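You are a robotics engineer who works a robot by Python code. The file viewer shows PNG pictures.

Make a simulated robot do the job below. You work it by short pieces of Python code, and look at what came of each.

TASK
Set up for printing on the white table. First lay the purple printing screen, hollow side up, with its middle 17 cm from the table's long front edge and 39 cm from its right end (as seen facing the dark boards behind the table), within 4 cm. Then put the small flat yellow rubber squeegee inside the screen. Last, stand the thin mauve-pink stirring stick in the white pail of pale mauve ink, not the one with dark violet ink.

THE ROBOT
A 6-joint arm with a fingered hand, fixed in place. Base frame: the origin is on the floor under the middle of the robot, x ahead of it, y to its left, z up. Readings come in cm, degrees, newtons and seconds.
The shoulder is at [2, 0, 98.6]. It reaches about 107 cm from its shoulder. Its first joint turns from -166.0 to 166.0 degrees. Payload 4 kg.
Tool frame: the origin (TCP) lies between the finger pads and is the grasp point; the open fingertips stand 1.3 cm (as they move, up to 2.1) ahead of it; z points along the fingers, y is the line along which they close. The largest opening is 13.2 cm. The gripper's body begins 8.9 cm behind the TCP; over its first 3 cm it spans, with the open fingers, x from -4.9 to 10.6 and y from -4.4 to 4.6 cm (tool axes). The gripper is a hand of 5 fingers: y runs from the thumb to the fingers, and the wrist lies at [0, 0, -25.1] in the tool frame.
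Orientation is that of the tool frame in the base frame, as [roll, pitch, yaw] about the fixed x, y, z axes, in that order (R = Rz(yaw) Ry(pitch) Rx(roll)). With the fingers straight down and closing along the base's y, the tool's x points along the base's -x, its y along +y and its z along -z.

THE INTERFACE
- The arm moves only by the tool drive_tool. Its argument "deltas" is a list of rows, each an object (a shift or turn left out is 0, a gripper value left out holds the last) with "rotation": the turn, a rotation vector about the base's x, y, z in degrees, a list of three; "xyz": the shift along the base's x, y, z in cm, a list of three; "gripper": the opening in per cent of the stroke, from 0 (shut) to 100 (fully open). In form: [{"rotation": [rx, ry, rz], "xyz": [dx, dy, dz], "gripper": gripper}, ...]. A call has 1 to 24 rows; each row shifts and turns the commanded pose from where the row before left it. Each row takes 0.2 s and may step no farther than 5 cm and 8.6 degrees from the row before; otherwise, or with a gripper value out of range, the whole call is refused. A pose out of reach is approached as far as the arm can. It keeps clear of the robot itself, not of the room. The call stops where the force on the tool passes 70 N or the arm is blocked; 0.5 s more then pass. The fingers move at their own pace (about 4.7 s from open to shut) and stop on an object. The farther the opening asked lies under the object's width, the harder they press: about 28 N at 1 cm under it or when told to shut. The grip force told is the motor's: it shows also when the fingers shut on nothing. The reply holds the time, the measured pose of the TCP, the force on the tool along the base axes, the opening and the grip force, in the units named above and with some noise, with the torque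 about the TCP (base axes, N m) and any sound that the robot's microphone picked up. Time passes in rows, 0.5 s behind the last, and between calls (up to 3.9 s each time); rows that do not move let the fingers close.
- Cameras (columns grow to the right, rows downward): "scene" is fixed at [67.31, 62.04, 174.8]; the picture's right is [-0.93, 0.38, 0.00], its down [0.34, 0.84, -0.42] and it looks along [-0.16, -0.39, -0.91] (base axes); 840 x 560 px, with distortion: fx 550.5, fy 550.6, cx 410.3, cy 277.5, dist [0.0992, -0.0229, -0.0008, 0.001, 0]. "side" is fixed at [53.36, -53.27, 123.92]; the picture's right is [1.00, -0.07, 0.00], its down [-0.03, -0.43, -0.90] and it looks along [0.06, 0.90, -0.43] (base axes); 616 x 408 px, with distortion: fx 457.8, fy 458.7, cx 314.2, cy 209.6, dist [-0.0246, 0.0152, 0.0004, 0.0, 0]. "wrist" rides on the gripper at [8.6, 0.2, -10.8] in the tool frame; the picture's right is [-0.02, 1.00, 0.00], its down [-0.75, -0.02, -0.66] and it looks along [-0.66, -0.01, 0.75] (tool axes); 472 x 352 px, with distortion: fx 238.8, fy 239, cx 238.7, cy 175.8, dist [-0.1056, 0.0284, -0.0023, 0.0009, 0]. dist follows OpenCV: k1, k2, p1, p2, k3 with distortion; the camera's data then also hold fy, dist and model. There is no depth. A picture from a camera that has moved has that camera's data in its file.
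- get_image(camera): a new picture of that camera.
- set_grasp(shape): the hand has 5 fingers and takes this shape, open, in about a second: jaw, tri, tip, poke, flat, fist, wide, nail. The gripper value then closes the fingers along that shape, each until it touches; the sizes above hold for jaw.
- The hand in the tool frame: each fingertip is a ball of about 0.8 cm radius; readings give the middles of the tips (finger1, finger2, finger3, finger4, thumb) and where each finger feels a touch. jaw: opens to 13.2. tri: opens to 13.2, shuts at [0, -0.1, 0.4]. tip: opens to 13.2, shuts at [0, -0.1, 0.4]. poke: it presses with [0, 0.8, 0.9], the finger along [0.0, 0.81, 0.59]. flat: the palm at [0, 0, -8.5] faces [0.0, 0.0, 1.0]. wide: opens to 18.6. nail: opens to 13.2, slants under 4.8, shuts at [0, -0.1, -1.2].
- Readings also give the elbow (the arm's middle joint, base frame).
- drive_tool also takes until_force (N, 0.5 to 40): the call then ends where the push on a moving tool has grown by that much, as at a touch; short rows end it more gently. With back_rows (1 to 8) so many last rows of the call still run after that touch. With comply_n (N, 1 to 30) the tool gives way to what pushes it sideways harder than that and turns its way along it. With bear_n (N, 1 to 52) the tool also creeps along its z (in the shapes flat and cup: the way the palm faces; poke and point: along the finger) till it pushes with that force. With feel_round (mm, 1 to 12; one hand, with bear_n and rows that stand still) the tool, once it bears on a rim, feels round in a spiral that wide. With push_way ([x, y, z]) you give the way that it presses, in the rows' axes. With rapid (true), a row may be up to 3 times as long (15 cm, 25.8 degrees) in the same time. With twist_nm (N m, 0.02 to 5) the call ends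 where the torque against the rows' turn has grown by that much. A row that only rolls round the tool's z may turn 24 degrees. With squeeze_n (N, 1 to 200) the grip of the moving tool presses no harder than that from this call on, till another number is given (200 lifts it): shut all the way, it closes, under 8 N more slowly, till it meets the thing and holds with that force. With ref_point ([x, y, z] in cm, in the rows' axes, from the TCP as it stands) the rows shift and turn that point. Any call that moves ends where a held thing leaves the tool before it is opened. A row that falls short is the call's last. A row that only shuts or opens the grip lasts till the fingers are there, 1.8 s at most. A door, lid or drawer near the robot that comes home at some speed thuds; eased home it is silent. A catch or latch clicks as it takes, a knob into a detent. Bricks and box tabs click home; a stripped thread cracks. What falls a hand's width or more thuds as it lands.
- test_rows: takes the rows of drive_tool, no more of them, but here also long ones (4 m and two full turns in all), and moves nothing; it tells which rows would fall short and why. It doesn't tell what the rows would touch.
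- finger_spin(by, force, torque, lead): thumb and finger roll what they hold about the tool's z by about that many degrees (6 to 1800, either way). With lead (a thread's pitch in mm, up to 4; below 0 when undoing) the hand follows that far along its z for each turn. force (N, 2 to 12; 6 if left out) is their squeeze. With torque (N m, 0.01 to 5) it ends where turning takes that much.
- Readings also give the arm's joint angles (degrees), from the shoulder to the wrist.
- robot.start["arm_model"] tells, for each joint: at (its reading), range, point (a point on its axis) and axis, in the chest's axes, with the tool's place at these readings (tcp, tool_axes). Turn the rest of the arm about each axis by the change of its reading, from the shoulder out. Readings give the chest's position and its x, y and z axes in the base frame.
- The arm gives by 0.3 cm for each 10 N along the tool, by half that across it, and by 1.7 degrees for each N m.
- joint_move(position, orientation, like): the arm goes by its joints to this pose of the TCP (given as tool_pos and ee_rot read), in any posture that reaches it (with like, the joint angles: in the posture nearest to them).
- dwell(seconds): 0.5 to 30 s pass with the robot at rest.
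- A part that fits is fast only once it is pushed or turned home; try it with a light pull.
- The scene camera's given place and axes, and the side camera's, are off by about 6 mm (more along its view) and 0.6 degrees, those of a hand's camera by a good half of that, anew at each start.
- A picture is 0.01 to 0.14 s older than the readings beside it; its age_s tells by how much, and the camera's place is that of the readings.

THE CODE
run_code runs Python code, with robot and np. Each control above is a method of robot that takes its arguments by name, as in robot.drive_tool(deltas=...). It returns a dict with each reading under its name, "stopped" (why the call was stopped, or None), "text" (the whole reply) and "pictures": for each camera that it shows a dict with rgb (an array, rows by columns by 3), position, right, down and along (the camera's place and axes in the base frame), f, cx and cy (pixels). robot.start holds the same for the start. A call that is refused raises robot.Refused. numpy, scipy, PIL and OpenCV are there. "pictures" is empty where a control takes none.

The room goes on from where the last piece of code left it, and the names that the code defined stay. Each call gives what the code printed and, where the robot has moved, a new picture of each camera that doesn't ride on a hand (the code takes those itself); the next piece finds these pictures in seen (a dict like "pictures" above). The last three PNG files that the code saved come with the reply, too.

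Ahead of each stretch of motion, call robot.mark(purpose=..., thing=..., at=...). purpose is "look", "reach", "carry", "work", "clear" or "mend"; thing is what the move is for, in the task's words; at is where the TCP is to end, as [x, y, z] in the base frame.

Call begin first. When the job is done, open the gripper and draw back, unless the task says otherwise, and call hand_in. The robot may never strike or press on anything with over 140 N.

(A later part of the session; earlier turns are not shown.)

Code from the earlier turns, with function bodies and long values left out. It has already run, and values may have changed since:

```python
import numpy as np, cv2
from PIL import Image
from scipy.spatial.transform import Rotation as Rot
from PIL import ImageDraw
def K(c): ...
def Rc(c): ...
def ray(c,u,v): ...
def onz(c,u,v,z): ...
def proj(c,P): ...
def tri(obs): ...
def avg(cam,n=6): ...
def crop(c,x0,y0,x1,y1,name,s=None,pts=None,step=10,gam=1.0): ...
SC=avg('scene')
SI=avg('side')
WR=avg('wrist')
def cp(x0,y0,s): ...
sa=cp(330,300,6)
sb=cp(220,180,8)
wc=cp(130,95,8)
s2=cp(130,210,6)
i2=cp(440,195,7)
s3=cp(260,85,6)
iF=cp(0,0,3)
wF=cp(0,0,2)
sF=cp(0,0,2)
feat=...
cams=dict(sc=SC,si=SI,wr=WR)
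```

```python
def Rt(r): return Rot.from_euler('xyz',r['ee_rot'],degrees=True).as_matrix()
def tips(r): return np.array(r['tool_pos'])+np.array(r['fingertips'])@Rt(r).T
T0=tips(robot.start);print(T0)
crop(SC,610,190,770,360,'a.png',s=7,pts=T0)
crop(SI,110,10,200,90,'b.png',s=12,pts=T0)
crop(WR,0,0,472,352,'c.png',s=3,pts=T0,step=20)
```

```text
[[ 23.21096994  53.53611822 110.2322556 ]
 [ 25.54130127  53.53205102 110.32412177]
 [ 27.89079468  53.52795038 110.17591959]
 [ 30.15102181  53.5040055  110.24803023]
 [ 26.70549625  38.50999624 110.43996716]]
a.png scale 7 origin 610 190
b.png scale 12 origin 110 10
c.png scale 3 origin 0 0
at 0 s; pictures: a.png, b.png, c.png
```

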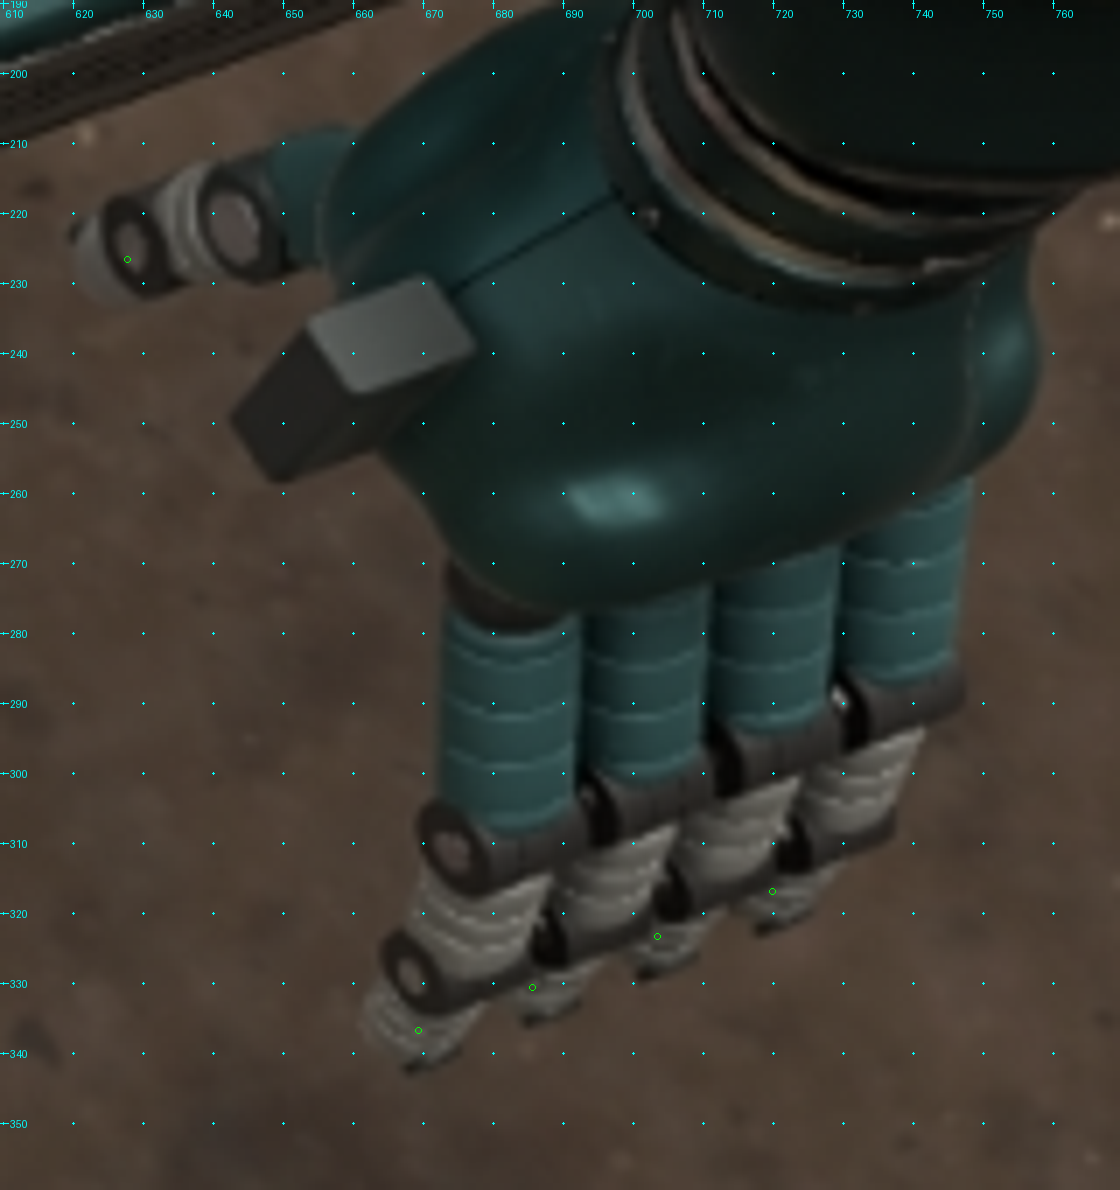

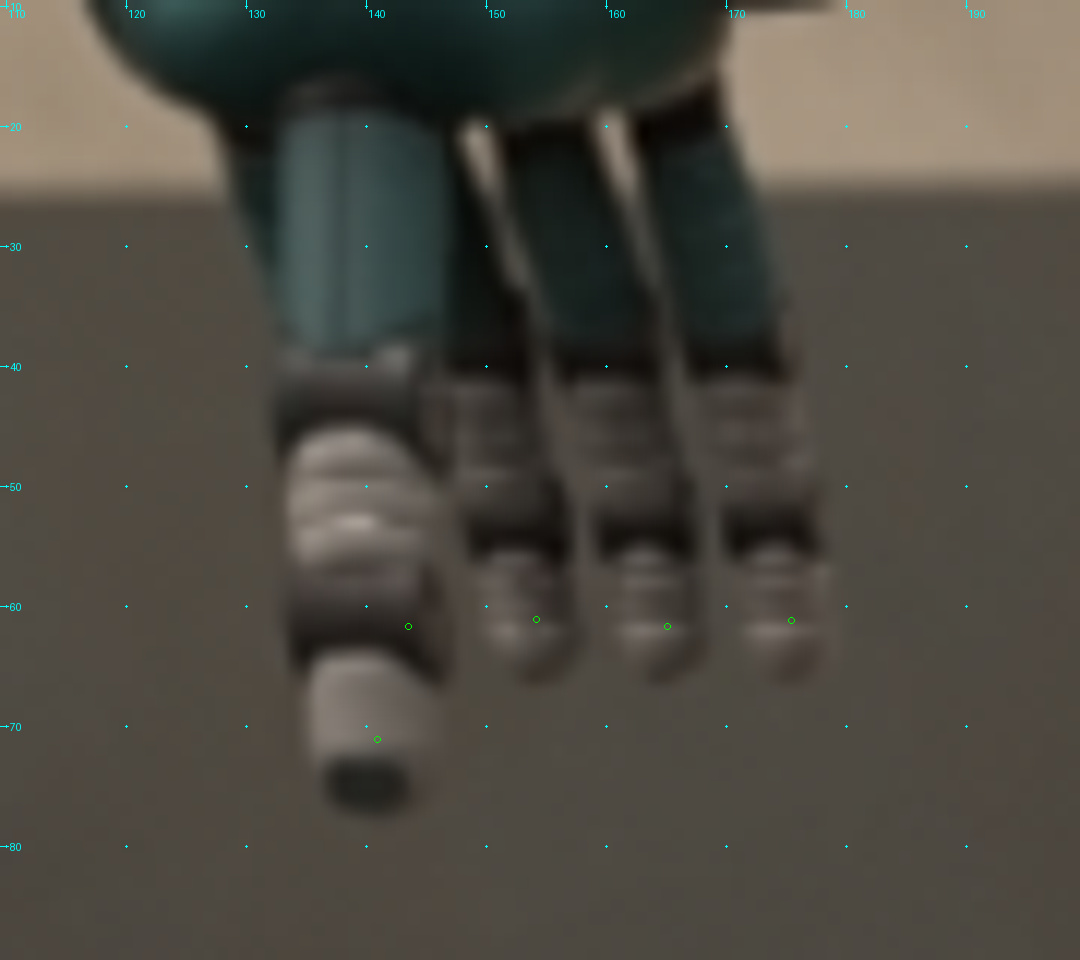

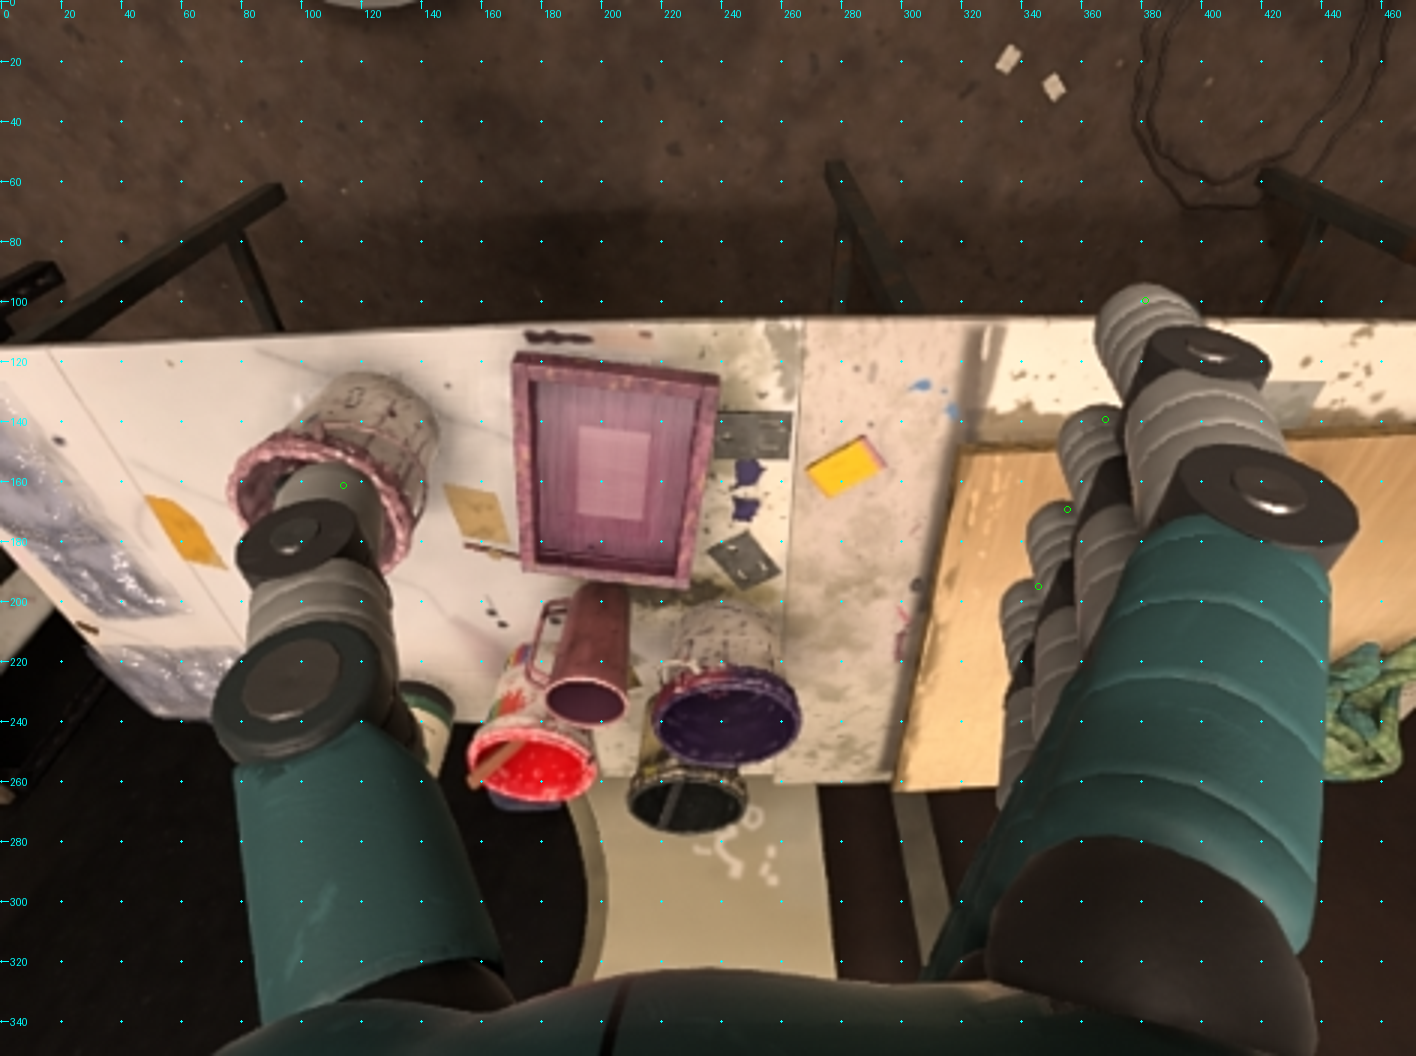

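```python
from scipy.optimize import least_squares
def adj(c,p):
    c=dict(c);R=Rc(c);c['position']=np.array(c['position'])+R.T@p[:3]
    R2=Rot.from_rotvec(np.radians(p[3:6])).as_matrix()@R
    c['right'],c['down'],c['along']=R2;return c
ha=cp(610,190,7);hb=cp(110,10,12)
known=[('si',T0[4],hb(374,748)),('si',T0[1],hb(532,630)),('si',T0[2],hb(660,632)),('si',T0[3],hb(785,632)),('sc',T0[3],ha(416,1027)),('sc',T0[0],ha(776,888))]
names=list(feat);X0=np.array([tri([(cams[c],*uv) for c,uv in feat[k][1].items()])[0] for k in names])
def res(x):
    cs={k:adj(cams[k],x[6*i:6*i+6]) for i,k in enumerate(('sc','si','wr'))}
    z=x[18];X=x[19:].reshape(-1,3);r=[]
    for i,sg in enumerate((1,1,.55)): r+=list(x[6*i:6*i+6]/(sg*np.array([.35,.35,.6,.35,.35,.35])))
    for k,p in zip(names,X):
        for c,uv in feat[k][1].items(): r+=list((proj(cs[c],p)[0]-uv)/.3)
        if feat[k][0]: r.append((p[2]-z)/(.25 if k[0]=='g' else .05))
    for c,p,uv in known: r+=list((proj(cs[c],p)[0]-uv)/1.2)
    return np.array(r)
sol=least_squares(res,np.r_[np.zeros(18),70.3,X0.ravel()])
x=sol.x;print(x[:18].reshape(3,6).round(2),x[18],sol.cost)
CAL=dict(scene=x[:6],side=x[6:12],wrist=x[12:18]);ZT=x[18]
sc,si,wr=adj(SC,CAL['scene']),adj(SI,CAL['side']),adj(WR,CAL['wrist'])
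F=dict(zip(names,x[19:].reshape(-1,3)))
for k in names: print(k,F[k].round(2))
print('table edge')
for uv in [s3(628,91),s3(815,484),s3(975,810),s3(1198,1282),sa(1135,740),sF(1170,1118),s3(0,283),sF(289,322),s2(190,110),s2(350,740),sF(415,828),sF(271,881)]: print(np.round(uv),onz(sc,*uv,ZT).round(1))
def fitcirc(obs,x0):
    def r(p): return [np.linalg.norm(onz(c,*uv,p[2])[:2]-p[:2])-p[3] for c,uv in obs]
    s=least_squares(r,x0);return s.x.round(2),np.round(s.fun,2)
print('pail outer',fitcirc([(sc,s3(*q)) for q in[(880,797),(662,980),(1080,970),(865,1175),(720,860),(1030,860)]]+[(si,sb(*q)) for q in[(400,433),(82,590),(685,570),(380,745)]],[50,14,83,6]))
print('pail inner',fitcirc([(sc,s3(*q)) for q in[(880,820),(692,980),(1053,970),(865,1140),(750,870),(1010,870)]]+[(si,sb(*q)) for q in[(400,456),(125,590),(648,570),(380,711)]],[50,14,83,6]))
print('lid',fitcirc([(sc,s2(*q)) for q in[(290,217),(83,385),(424,335),(220,511),(125,285),(370,450)]]+[(si,i2(*q)) for q in[(440,251),(316,320),(758,390),(580,452),(650,290),(420,415)]],[90,8,88,5]))
print('mug',fitcirc([(sc,sF(*q)) for q in[(644,698),(598,745),(689,740),(640,788)]]+[(si,sb(*q)) for q in[(1240,160),(1094,215),(1393,238),(1260,293)]],[74,34,84,4]))
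print('red',fitcirc([(sc,s2(*q)) for q in[(720,671),(447,930),(920,870),(650,1118)]]+[(si,iF(*q)) for q in[(1310,620),(1215,665),(1420,680),(1325,715)]],[85,28,84,6]))
print('violet',fitcirc([(sc,sF(*q)) for q in[(640,825),(539,925),(720,910),(620,1017)]]+[(si,iF(*q)) for q in[(1160,531),(1072,568),(1255,575)]],[78,46,84,7]))
```

```text
[[-0.08 -0.21 -0.24  0.21  0.06 -0.07]
 [-0.08  0.09  0.16 -0.23 -0.07  0.02]
 [ 0.01 -0.11  0.35 -0.16 -0.03  0.13]] 70.27430200659153 26.367729381240828
tape1 [63.09 20.82 70.28]
tape2 [64.2  25.29 70.26]
tape3 [57.95 25.22 70.26]
tape4 [56.58 20.55 70.27]
dot1 [73.95 21.06 70.27]
dot2 [75.92 21.83 70.27]
blue [47.55 62.41 70.25]
dot3 [46.   56.79 70.27]
dot4 [51.28 58.54 70.27]
g1 [68.29 51.66 70.56]
g2 [70.78 47.77 70.42]
g3 [49.84 51.91 70.51]
g4 [54.52 51.78 70.5 ]
dot5 [43.57  0.37 70.28]
dot6 [46.69 23.66 70.29]
ytape [67.4  -6.01 70.29]
dot7 [ 50.82 -14.96  70.27]
scrA [64.97 26.87 73.37]
scrB [67.5  42.5  73.35]
scrC [45.81 45.9  73.13]
scrD [43.3  30.41 73.43]
sq1 [55.53 53.19 70.87]
sq2 [52.15 57.94 70.89]
sq3 [55.25 60.21 70.88]
sq4 [58.65 55.44 70.95]
st1 [89.92 -0.37 88.11]
st2 [90.   16.4  88.32]
table edge
[364. 100.] [ 41.8 -30.6  70.3]
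[395. 165.] [ 41.8 -10.1  70.3]
[422. 220.] [41.7  5.5 70.3]
[459. 298.] [41.8 25.6 70.3]
[519. 423.] [42.  52.5 70.3]
[584. 558.] [42.  75.8 70.3]
[260. 132.] [ 67.9 -30.7  70.3]
[144. 160.] [ 94.2 -32.2  70.3]
[161. 228.] [ 94.4 -13.5  70.3]
[188. 333.] [94.6 12.  70.3]
[207. 414.] [94.8 28.9 70.3]
[135. 440.] [107.5  28.5  70.3]
pail outer (array([50.14, 16.8 , 82.87,  6.63]), array([ 0.07,  0.01, -0.11,  0.06, -0.05,  0.  ,  0.06,  0.  , -0.09,
        0.06]))
pail inner (array([50.09, 16.71, 82.97,  5.64]), array([ 0.05,  0.08,  0.01,  0.02, -0.11,  0.15, -0.16, -0.01,  0.14,
       -0.16]))
lid (array([89.94,  7.96, 87.81,  4.7 ]), array([-0.05, -0.  , -0.01,  0.01,  0.03, -0.05, -0.  ,  0.03, -0.01,
       -0.05,  0.02,  0.09]))
mug (array([72.22, 33.28, 83.07,  3.95]), array([-0.06, -0.2 , -0.02, -0.08,  0.21, -0.1 ,  0.05,  0.21]))
red (array([83.58, 26.06, 83.14,  6.71]), array([-0.21, -0.14, -0.14, -0.16,  0.34, -0.03, -0.05,  0.39]))
violet (array([77.64, 46.1 , 82.2 ,  7.22]), array([-0.02, -0.12,  0.02, -0.03,  0.02, -0.01,  0.14]))
at 0 s; pictures: none, as the robot has not moved
```

```python
print('inner',[onz(sc,*sa(*q),73.32).round(2) for q in[(193,270),(274,681),(889,535),(777,141)]])
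print('outer',[onz(sc,*sa(*q),73.32).round(2) for q in[(146,240),(241,732),(941,568),(805,95)]])
print('mesh',tri([(sc,*sa(409,541)),(si,*sb(782,530)),(wr,*wc(674,628))]),tri([(sc,*sa(371,365)),(si,*sb(770,640)),(wr,*wc(497,607))]),tri([(sc,*sa(255,428)),(si,*sb(912,620)),(wr,*wc(537,698))]))
print('pail foot r',[np.linalg.norm(onz(si,*sb(*q),ZT)[:2]-[50.12,16.75]).round(2) for q in[(390,1191),(210,1130),(630,1095),(520,1170)]],np.linalg.norm(onz(sc,*s3(875,1283),ZT)[:2]-[50.12,16.75]))
print('lug',tri([(sc,*s3(641,1028)),(si,*sb(726,688))]))
print('feet',[onz(wr,*q,2).round(0) for q in[(90,62),(278,55),(420,58)]])
print('bottle',onz(si,*i2(605,1145),ZT))
R0=np.diag([-1.,1,-1])
def Rz(a): return Rot.from_euler('z',a,degrees=True).as_matrix()
def Rx(a): return Rot.from_euler('x',a,degrees=True).as_matrix()
def Ry(a): return Rot.from_euler('y',a,degrees=True).as_matrix()
CMD=dict(p=np.array([26.70,46.17,110.8]),R=R0.copy())
from scipy.interpolate import PchipInterpolator,CubicSpline
from scipy.spatial.transform import Slerp
def bez(ctrl,n,ease=True):
    ctrl=np.array(ctrl,float);t=np.linspace(0,1,800)[:,None,None];Q=np.repeat(ctrl[None],800,0)
    while Q.shape[1]>1: Q=Q[:,:-1]*(1-t)+Q[:,1:]*t
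    return resamp(Q[:,0],n)
def prof(n,a=.25,b=.3):
    t=(np.arange(2000)+.5)/2000;v=np.minimum(1,np.minimum(np.sin(np.pi/2*np.minimum(t/a,1)),np.sin(np.pi/2*np.minimum((1-t)/b,1))))
    s=np.r_[0,np.cumsum(v)];s/=s[-1];return np.interp(np.arange(1,n+1)/n,np.linspace(0,1,2001),s)
def resamp(Q,n,**k):
    L=np.r_[0,np.cumsum(np.linalg.norm(np.diff(Q,axis=0),axis=1))];s=prof(n,**k)
    return np.array([np.interp(s*L[-1],L,Q[:,i]) for i in range(3)]).T,s
def rounded(W,rad):
    W=np.array(W,float);Q=[W[0]]
    for i in range(1,len(W)-1):
        r=rad[i-1] if np.ndim(rad) else rad
        a=W[i-1]-W[i];b=W[i+1]-W[i];la=np.linalg.norm(a);lb=np.linalg.norm(b)
        A=W[i]+a/la*min(r,la*(1 if i==1 else .5));B=W[i]+b/lb*min(r,lb*(1 if i==len(W)-2 else .5))
        for t in np.linspace(0,1,30): Q.append((1-t)**2*A+2*t*(1-t)*W[i]+t*t*B)
    Q.append(W[-1]);return np.array(Q)
def sm(s,a,b):
    t=np.clip((np.array(s)-a)/(b-a),0,1);return .5*t+.5*(3*t*t-2*t**3)
def rots(Ra,Rb,f): return Slerp([0,1],Rot.from_matrix([Ra,Rb]))(np.clip(f,0,1)).as_matrix()
def mkrows(P,Rs,g=None):
    rows=[];p=CMD['p'];R=CMD['R']
    for i,(q,S) in enumerate(zip(P,Rs)):
        row=dict(xyz=[float(v) for v in(q-p)],rotation=[float(v) for v in Rot.from_matrix(S@R.T).as_rotvec(degrees=True)])
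        gi=g[i] if np.ndim(g) else g
        if gi is not None: row['gripper']=float(gi)
        rows.append(row);p=q;R=S
    return rows
def lim(rows): return len(rows),round(max(np.linalg.norm(r.get('xyz',[0])) for r in rows),2),round(max(np.linalg.norm(r.get('rotation',[0])) for r in rows),2)
def run(rows,**k):
    global last
    last=robot.drive_tool(deltas=rows,**k)
    if last['stopped'] or 'bear_n' in k:
        CMD['p']=np.array(last['tool_pos'],float);CMD['R']=Rt(last)
    else:
        for r in rows:
            CMD['p']=CMD['p']+np.array(r.get('xyz',[0,0,0]));CMD['R']=Rot.from_rotvec(r.get('rotation',[0,0,0]),degrees=True).as_matrix()@CMD['R']
    print(last['text']);print('CMD',CMD['p'].round(2));return last
P,s_=bez([CMD['p'],[45,36,106],[54.25,29.6,99],[54.25,29.6,86]],18)
rows=mkrows(P,rots(R0,Rz(-9.1)@R0,sm(s_,0,.9)),np.linspace(95,30,18));print(lim(rows))
print(robot.test_rows(deltas=rows)['text'])
```

```text
inner [array([63.9 , 28.37, 73.32]), array([66.05, 41.45, 73.32]), array([46.9 , 44.47, 73.32]), array([44.77, 31.45, 73.32])]
outer [array([64.96, 26.85, 73.32]), array([67.49, 42.48, 73.32]), array([45.86, 45.98, 73.32]), array([43.27, 30.34, 73.32])]
mesh (array([60.58, 38.58, 71.28]), [[-0.0, -0.1], [0.1, -0.1], [0.1, -0.1]]) (array([59.67, 32.69, 71.17]), [[-0.6, -0.5], [-0.5, 0.1], [0.5, 0.1]]) (array([63.78, 33.38, 71.25]), [[0.1, -0.0], [0.1, -0.1], [-0.0, -0.0]])
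pail foot r [np.float64(5.18), np.float64(5.26), np.float64(5.54), np.float64(5.3)] 5.125582293124732
lug (array([57.37, 14.67, 81.06]), [[-0.4, 0.1], [-0.5, -0.1]])
feet [array([ 47., -27.,   2.]), array([47., 64.,  2.]), array([ 48., 134.,   2.])]
bottle [91.85540091  1.1664876  70.27430201]
(18, np.float64(3.06), np.float64(0.87))
every row is in reach
fingertips at the last pose, as now bent (base frame): [[51.9, 37.5, 85.5], [54.2, 37.1, 85.5], [56.6, 36.8, 85.5], [58.8, 36.4, 85.5], [53.0, 22.1, 85.6]]
at 0 s; pictures: scene, side
```

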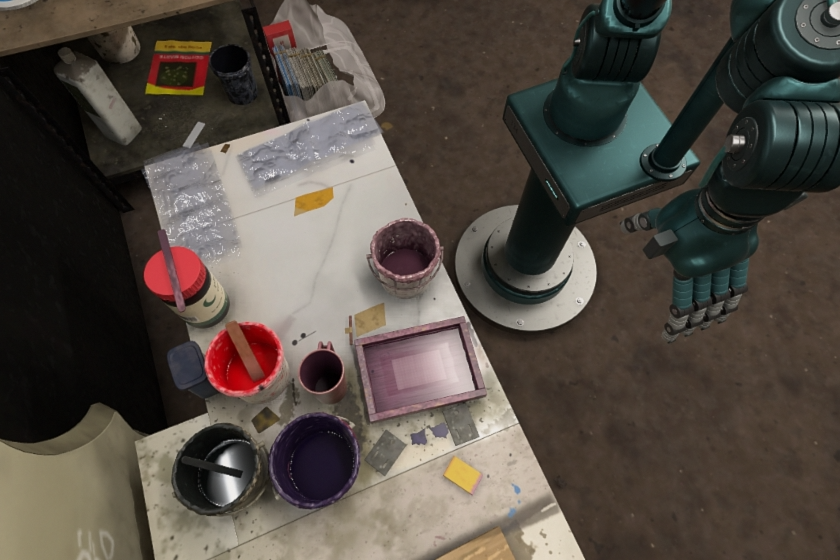

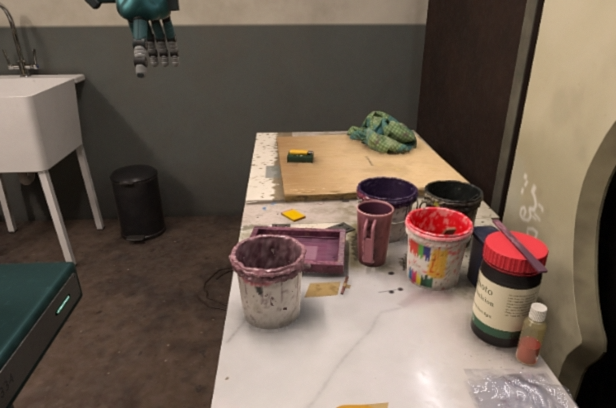

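```python
SI2=avg('side',16);WR2=avg('wrist',16)
cor=np.array([[64.96,26.85],[67.49,42.48],[45.86,45.98],[43.27,30.34]])
pts=[[*c,z] for c in cor for z in(70.27,71.1,73.32)]
crop(adj(SI2,CAL['side']),290,220,360,300,'a.png',s=14,pts=pts,gam=.7)
crop(adj(WR2,CAL['wrist']),160,105,250,200,'b.png',s=12,pts=pts,gam=.8)
```

```text
a.png scale 14 origin 290 220
b.png scale 12 origin 160 105
at 0 s; pictures: a.png, b.png
```

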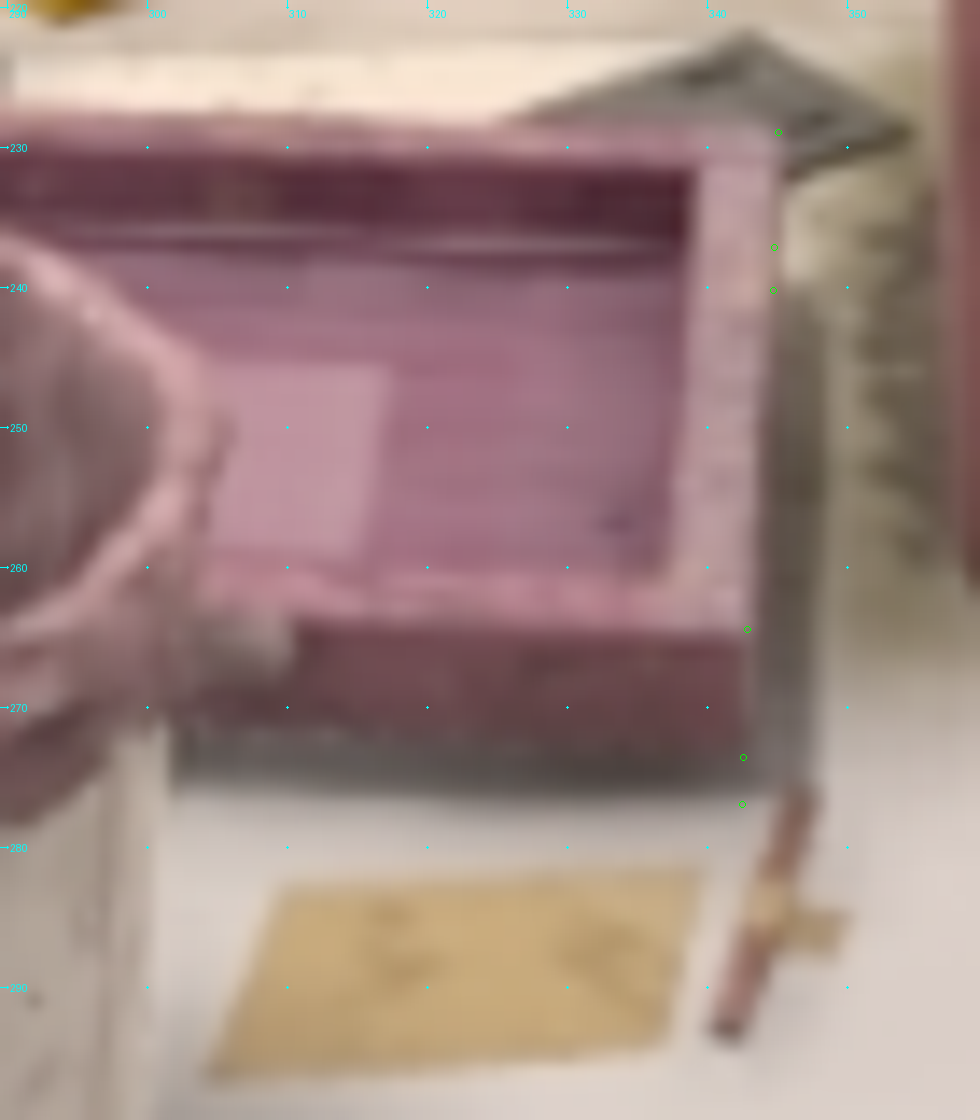

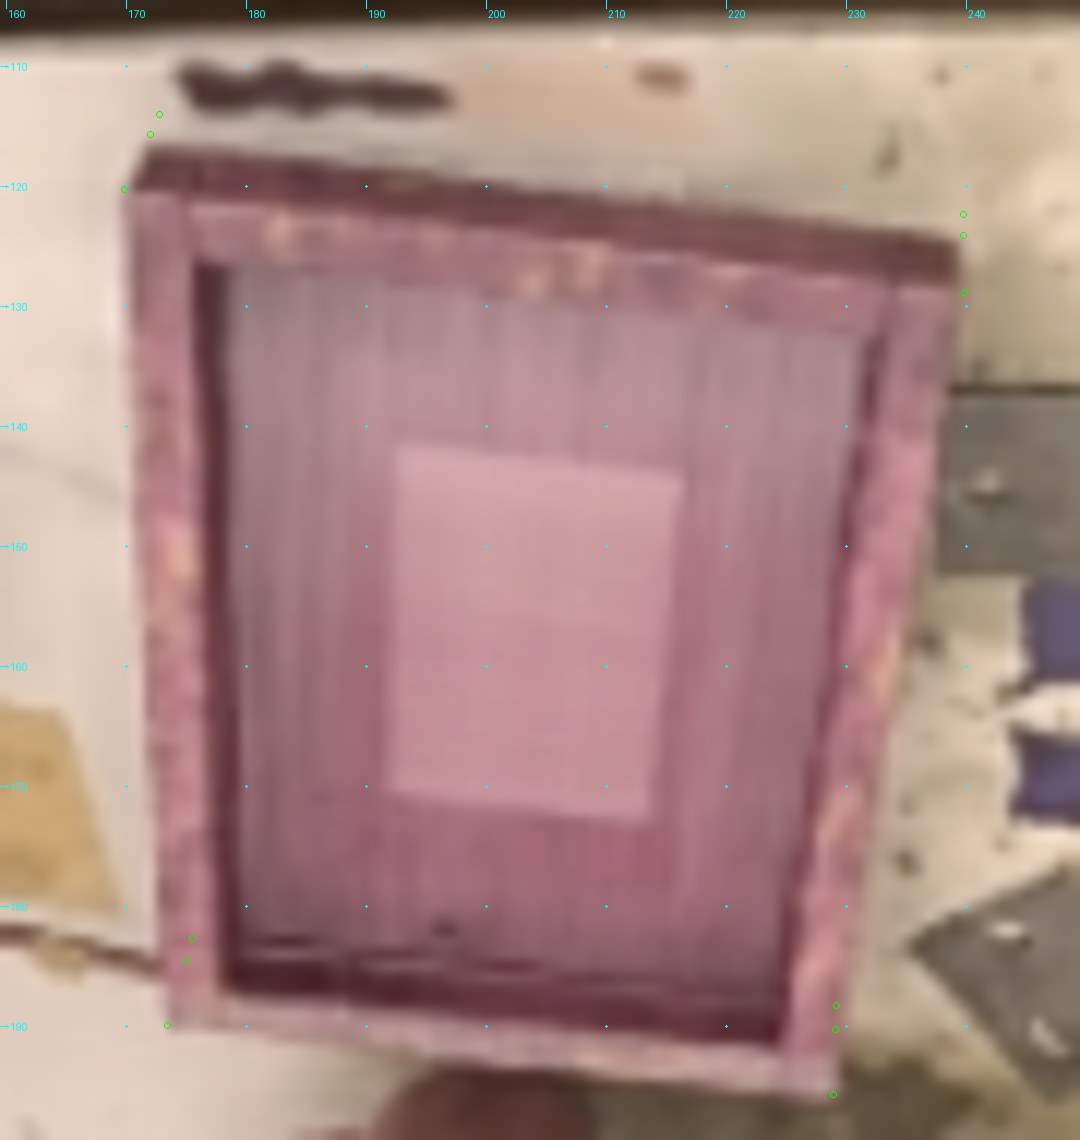

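```python
robot.mark(purpose='reach',thing='purple printing screen',at=[54.25,29.35,73.1])
RG=Rz(-9.15)@R0
P,s_=bez([CMD['p'],[45,36,106],[54.25,29.4,99],[54.25,29.4,84.5]],19)
rows=mkrows(P,rots(R0,RG,sm(s_,0,.9)),np.maximum(np.linspace(94,15,19),26));print(lim(rows))
r=run(rows)
W1=avg('wrist',5);w1=adj(W1,CAL['wrist'])
inn=np.array([[63.9,28.37],[66.05,41.45],[46.9,44.47],[44.77,31.45]])
circ=lambda x,y,z,r:[[x+r*np.cos(a),y+r*np.sin(a),z] for a in np.linspace(0,2*np.pi,24,endpoint=False)]
crop(w1,0,0,472,352,'a.png',s=3,pts=[[*c,73.32] for c in np.r_[cor,inn]]+circ(50.12,16.78,82.9,6.63),step=20)
```

```text
(19, np.float64(2.99), np.float64(0.83))
t: 4.3
tool_pos: [54.36, 29.56, 84.45]
ee_rot: [179.9, 0.0, 170.9]
force: [-0.6, 0.0, -0.1]
wrist_torque: [0.0, -0.01, -0.04]
grip_width: 3.4
grip_force: 0.1
shape: jaw
fingertips: [[3.49, 2.4, 0.51], [1.17, 2.41, 0.48], [-1.24, 2.4, 0.52], [-3.55, 2.44, 0.57], [0.02, -2.46, 0.16]]
joint angles: [-29.3, 38.6, 0.0, 95.5, -0.1, 45.9, -51.4]
elbow: [29.62, 15.51, 131.71]
joints allow a turn about the tool's z of: [220.0, -120.0]
chest position: [-0.04, -0.08, 98.53]
chest axes: [[1.0, 0.0, 0.0], [0.0, 1.0, 0.0], [0.0, 0.0, 1.0]]
CMD [54.25 29.4  84.5 ]
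a.png scale 3 origin 0 0
at 4 s; pictures: scene, side, a.png
```

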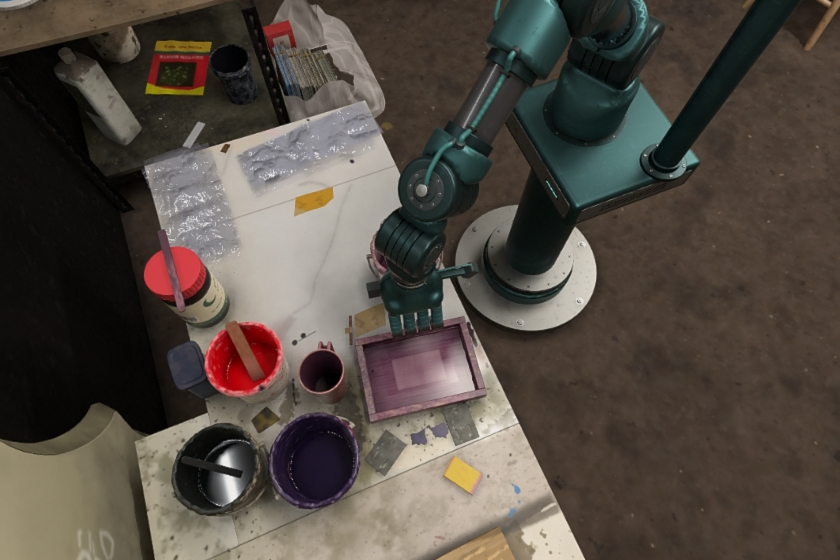

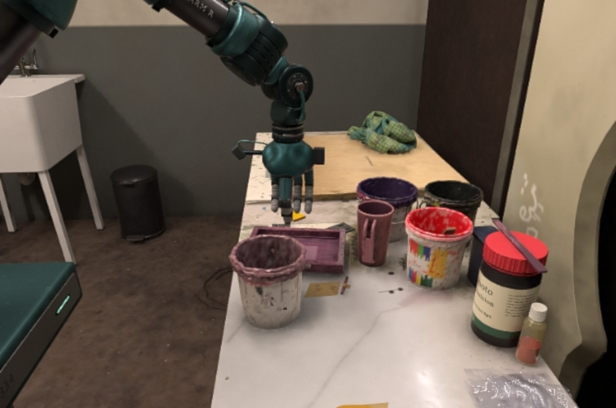

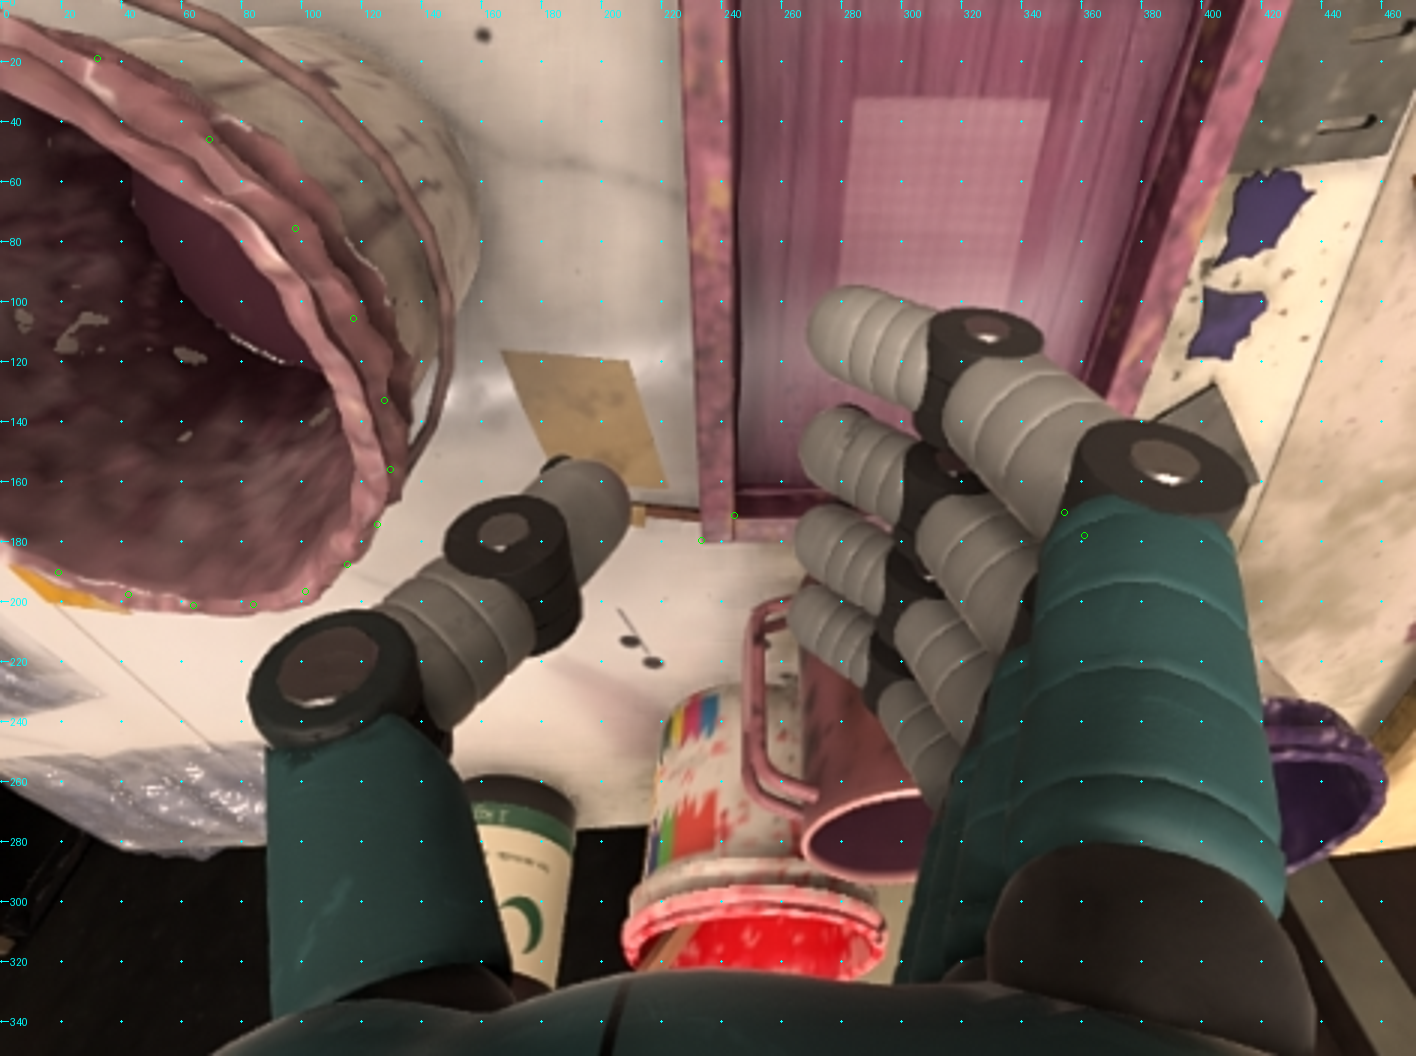

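```python
def ontoolx(c,r,u,v,x):
    o,d=ray(c,u,v);R=Rt(r);o=R.T@(o-np.array(r['tool_pos']));d=R.T@d;return (o+d*(x-o[0])/d[0]).round(2)
f3=cp(0,0,3)
for nm,q,xx in[('thumb knuckle outer',(249,695),1.15),('knuckle ctr',(328,670),1.25),('knuckle2 ctr',(505,530),1.1),('thumb prox outer',(268,950),0),('tip inner',(630,500),0),('tip end',(585,459),0),('nail',(555,457),0),('f1 end',(850,286),3.5),('f1 inner',(807,320),3.5),('f1 kn',(1165,460),4.6),('f1 kn2',(986,325),4.5)]: print(nm,ontoolx(w1,r,*f3(*q),xx))
# bail: match wrist curve with scene curve
wb=[f3(*q) for q in[(160,0),(250,48),(330,100),(390,165),(430,235),(448,310),(440,390),(415,455)]]
sbl=np.array([s3(*q) for q in[(648,1045),(670,1100),(710,1160),(760,1200),(820,1218),(880,1222),(940,1215),(1000,1185),(1050,1130),(1085,1060),(1095,990)]])
tt=np.linspace(0,len(sbl)-1,200);sd=np.c_[np.interp(tt,range(len(sbl)),sbl[:,0]),np.interp(tt,range(len(sbl)),sbl[:,1])]
for q in wb:
    best=min((tri([(w1,*q),(sc,*u)]) for u in sd),key=lambda a:np.abs(a[1]).sum());print(best,np.linalg.norm(best[0][:2]-[50.12,16.78]).round(2))
print('stencil corner',tri([(w1,*f3(853,98)),(sc,*sa(655,297)),(wr,*wc(503,375))]),tri([(w1,*f3(1050,100)),(sc,*sa(700,472)),(wr,*wc(696,398))]))
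print('cornerA',tri([(w1,*f3(703,542)),(sc,*sa(146,240)),(si,*sb(988,678))]))
for q in[(681,0),(731,0),(692,260),(734,260),(702,520),(735,515)]: print(onz(w1,*f3(*q),73.32).round(2))
```

```text
thumb knuckle outer [ 1.15 -6.21 -5.26]
knuckle ctr [ 1.25 -5.21 -4.91]
knuckle2 ctr [ 1.1  -3.52 -1.97]
thumb prox outer [ 0.   -5.24 -7.97]
tip inner [ 0.   -1.81  0.13]
tip end [ 0.   -2.88  1.51]
nail [ 0.   -3.52  1.6 ]
f1 end [3.5  2.25 1.7 ]
f1 inner [3.5  1.35 0.32]
f1 kn [ 4.6   4.19 -5.14]
f1 kn2 [ 4.5   3.37 -2.03]
(array([44.77, 20.95, 79.92]), [[0.4, 0.2], [0.1, -0.1]]) 6.78
(array([45.75, 21.7 , 79.19]), [[-0.5, -0.2], [0.0, 0.1]]) 6.58
(array([50.33, -6.02, 22.82]), [[-0.1, -0.0], [0.0, 0.1]]) 22.8
(array([48.71, 22.46, 76.93]), [[0.0, -0.0], [0.0, -0.0]]) 5.85
(array([50.36, 22.89, 77.43]), [[-0.9, 0.2], [0.1, 0.3]]) 6.11
(array([50.99, 24.31, 81.06]), [[-0.5, 0.1], [0.1, 0.2]]) 7.58
(array([50.26, 26.15, 86.16]), [[0.0, -0.0], [0.0, 0.0]]) 9.37
(array([55.72, 20.49, 78.63]), [[0.0, -0.0], [0.0, -0.0]]) 6.72
stencil corner (array([50.29, 34.18, 71.3 ]), [[0.2, -1.2], [-0.4, -0.2], [0.2, 0.1]]) (array([51.25, 40.05, 71.29]), [[0.5, -0.8], [-0.3, 0.1], [-0.1, 0.0]])
cornerA (array([64.97, 26.88, 73.38]), [[-0.2, -0.1], [-0.0, 0.1], [-0.0, -0.1]])
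[47.   29.77 73.32]
[47.23 31.01 73.32]
[53.66 28.73 73.32]
[53.89 29.99 73.32]
[63.89 27.07 73.32]
[63.86 28.4  73.32]
at 4 s; pictures: none, as the robot has not moved
```

```python
for q in[(1290,0),(1237,0),(1200,240),(1165,240)]: print(onz(w1,*f3(*q),73.32).round(2))
G=np.array([56.5,43.5,72.8])
robot.mark(purpose='reach',thing='purple printing screen',at=G.tolist())
P,s_=bez([CMD['p'],[55.8,39,83.5],[56.5,43.5,82],[56.5,43.5,78],G],12)
P,s_=resamp(rounded([CMD['p'],[56.5,43.5,79.5],G],5),13,b=.5)
rows=mkrows(P,[RG]*len(P));print(lim(rows));print(P.round(1))
r=run(rows)
W2=avg('wrist',4);w2=adj(W2,CAL['wrist'])
crop(w2,0,0,472,352,'a.png',s=3,pts=[[*c,73.32] for c in np.r_[cor,inn]],step=20)
```

```text
[49.37 45.27 73.32]
[49.17 43.88 73.32]
[55.49 44.34 73.32]
[55.33 43.22 73.32]
(13, np.float64(2.18), np.float64(0.0))
[[54.3 29.9 84.3]
 [54.5 31.2 83.9]
 [54.8 33.1 83.2]
 [55.2 35.1 82.5]
 [55.5 37.2 81.7]
 [55.8 39.2 81. ]
 [56.1 41.1 80. ]
 [56.3 42.5 78.4]
 [56.5 43.2 76.7]
 [56.5 43.5 75.1]
 [56.5 43.5 73.8]
 [56.5 43.5 73.1]
 [56.5 43.5 72.8]]
t: 7.3
tool_pos: [56.67, 43.55, 72.83]
ee_rot: [179.9, 0.0, 170.9]
force: [0.5, 0.2, -0.1]
wrist_torque: [0.01, 0.0, -0.01]
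grip_width: 3.47
grip_force: 0.0
shape: jaw
fingertips: [[3.4, 2.56, 0.48], [1.21, 2.49, 0.46], [-1.22, 2.48, 0.54], [-3.56, 2.45, 0.46], [-0.01, -2.69, 0.33]]
joint angles: [-38.5, 58.2, 0.0, 74.4, -0.1, 47.5, -42.2]
elbow: [33.97, 25.47, 119.09]
joints allow a turn about the tool's z of: [210.0, -130.0]
chest position: [-0.04, -0.08, 98.53]
chest axes: [[1.0, 0.0, 0.0], [0.0, 1.0, 0.0], [0.0, 0.0, 1.0]]
CMD [56.5 43.5 72.8]
a.png scale 3 origin 0 0
at 7 s; pictures: scene, side, a.png
```

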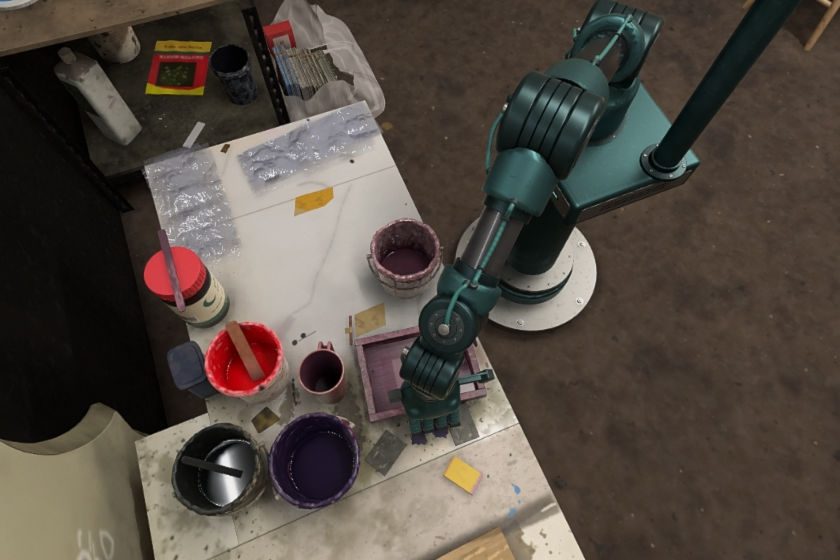

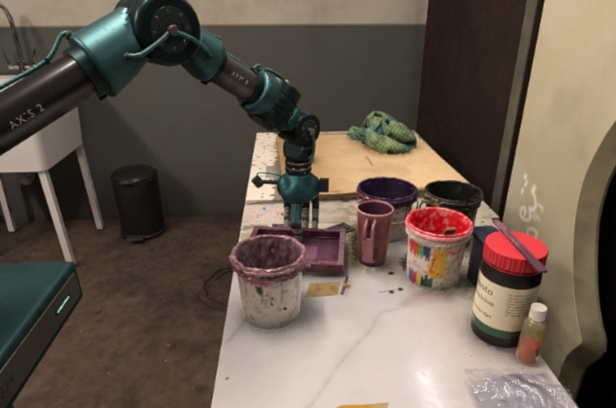

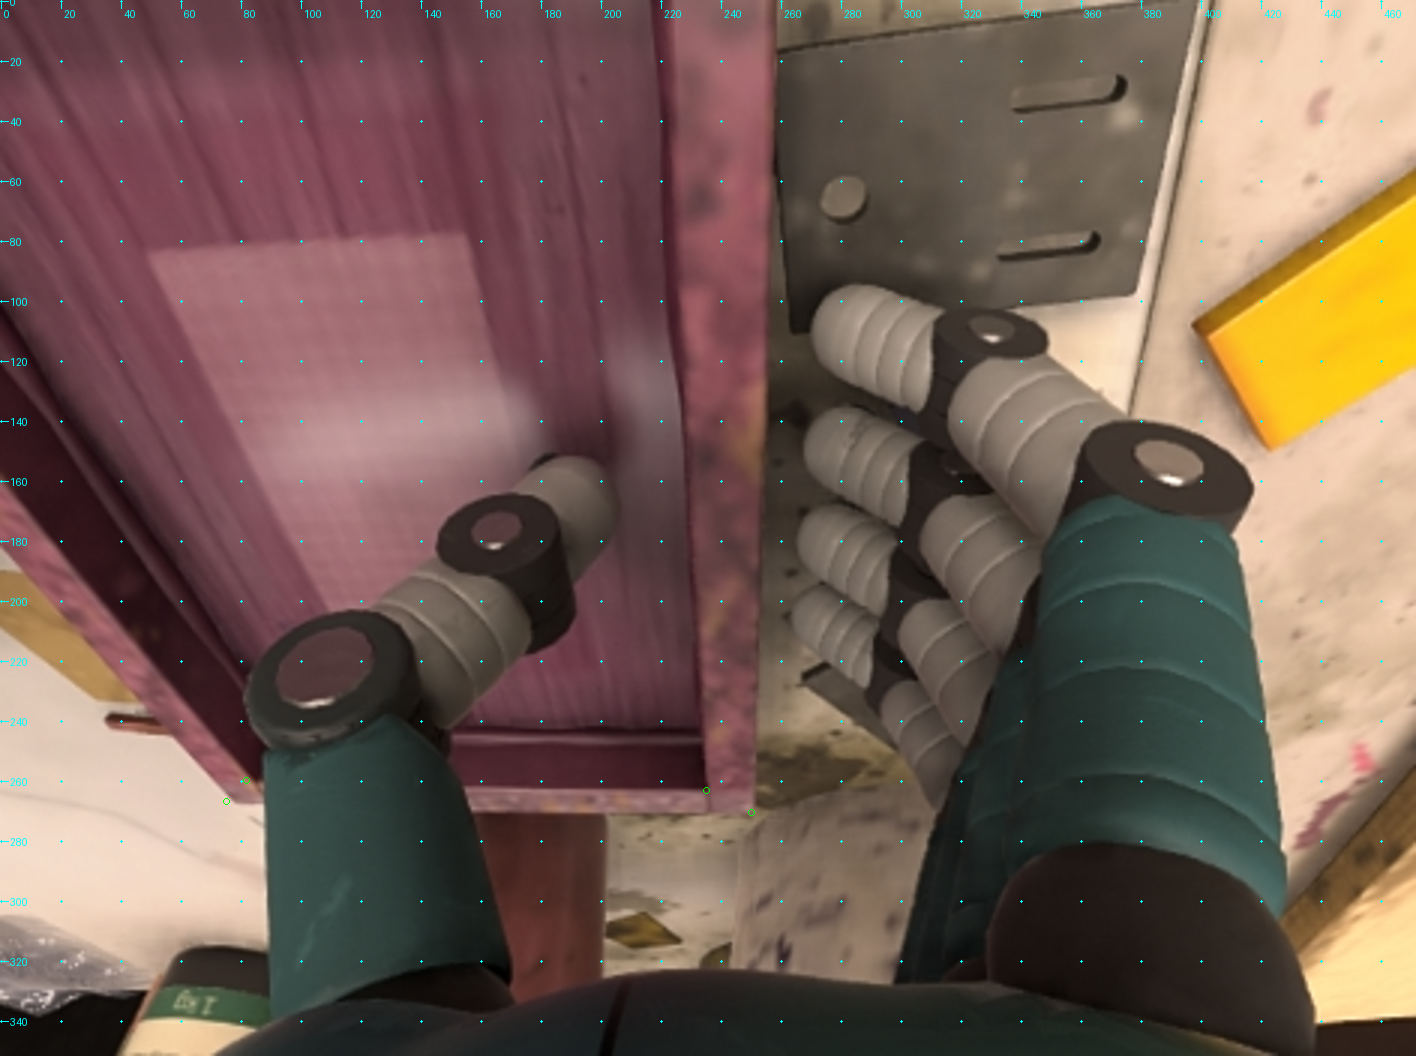

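```python
r=run([dict(xyz=[0.0,0.2,0],gripper=18),dict(gripper=0),dict(),dict()])
W3=avg('wrist',3);w3=adj(W3,CAL['wrist'])
crop(w3,0,0,472,352,'a.png',s=3,pts=[[*c,73.32] for c in np.r_[cor,inn]],step=20)
```

```text
t: 9.4
tool_pos: [56.51, 43.71, 72.6]
ee_rot: [179.8, 0.0, 170.9]
force: [0.6, -0.5, -0.8]
mean force: [0.12, -0.02, 0.2]
wrist_torque: [0.06, 0.0, 0.01]
grip_width: 0.96
grip_force: 28.5
shape: jaw
fingertips: [[3.52, 1.21, 0.48], [1.25, 1.16, 0.52], [-1.12, 1.22, 0.49], [-3.54, 1.22, 0.52], [-0.03, -1.38, 0.29]]
touch: [[3.43, 0.58, 0.47], [1.24, 0.61, 0.56], [-1.22, 0.69, 0.53], [-3.51, 0.58, 0.48], [-0.04, -0.72, 0.2]]
joint angles: [-38.6, 58.3, 0.0, 74.1, -0.3, 47.4, -42.0]
elbow: [33.79, 25.54, 118.92]
joints allow a turn about the tool's z of: [210.0, -130.0]
chest position: [-0.04, -0.08, 98.53]
chest axes: [[1.0, 0.0, 0.0], [0.0, 1.0, 0.0], [0.0, 0.0, 1.0]]
CMD [56.5 43.7 72.8]
a.png scale 3 origin 0 0
at 9 s; pictures: scene, side, a.png
```

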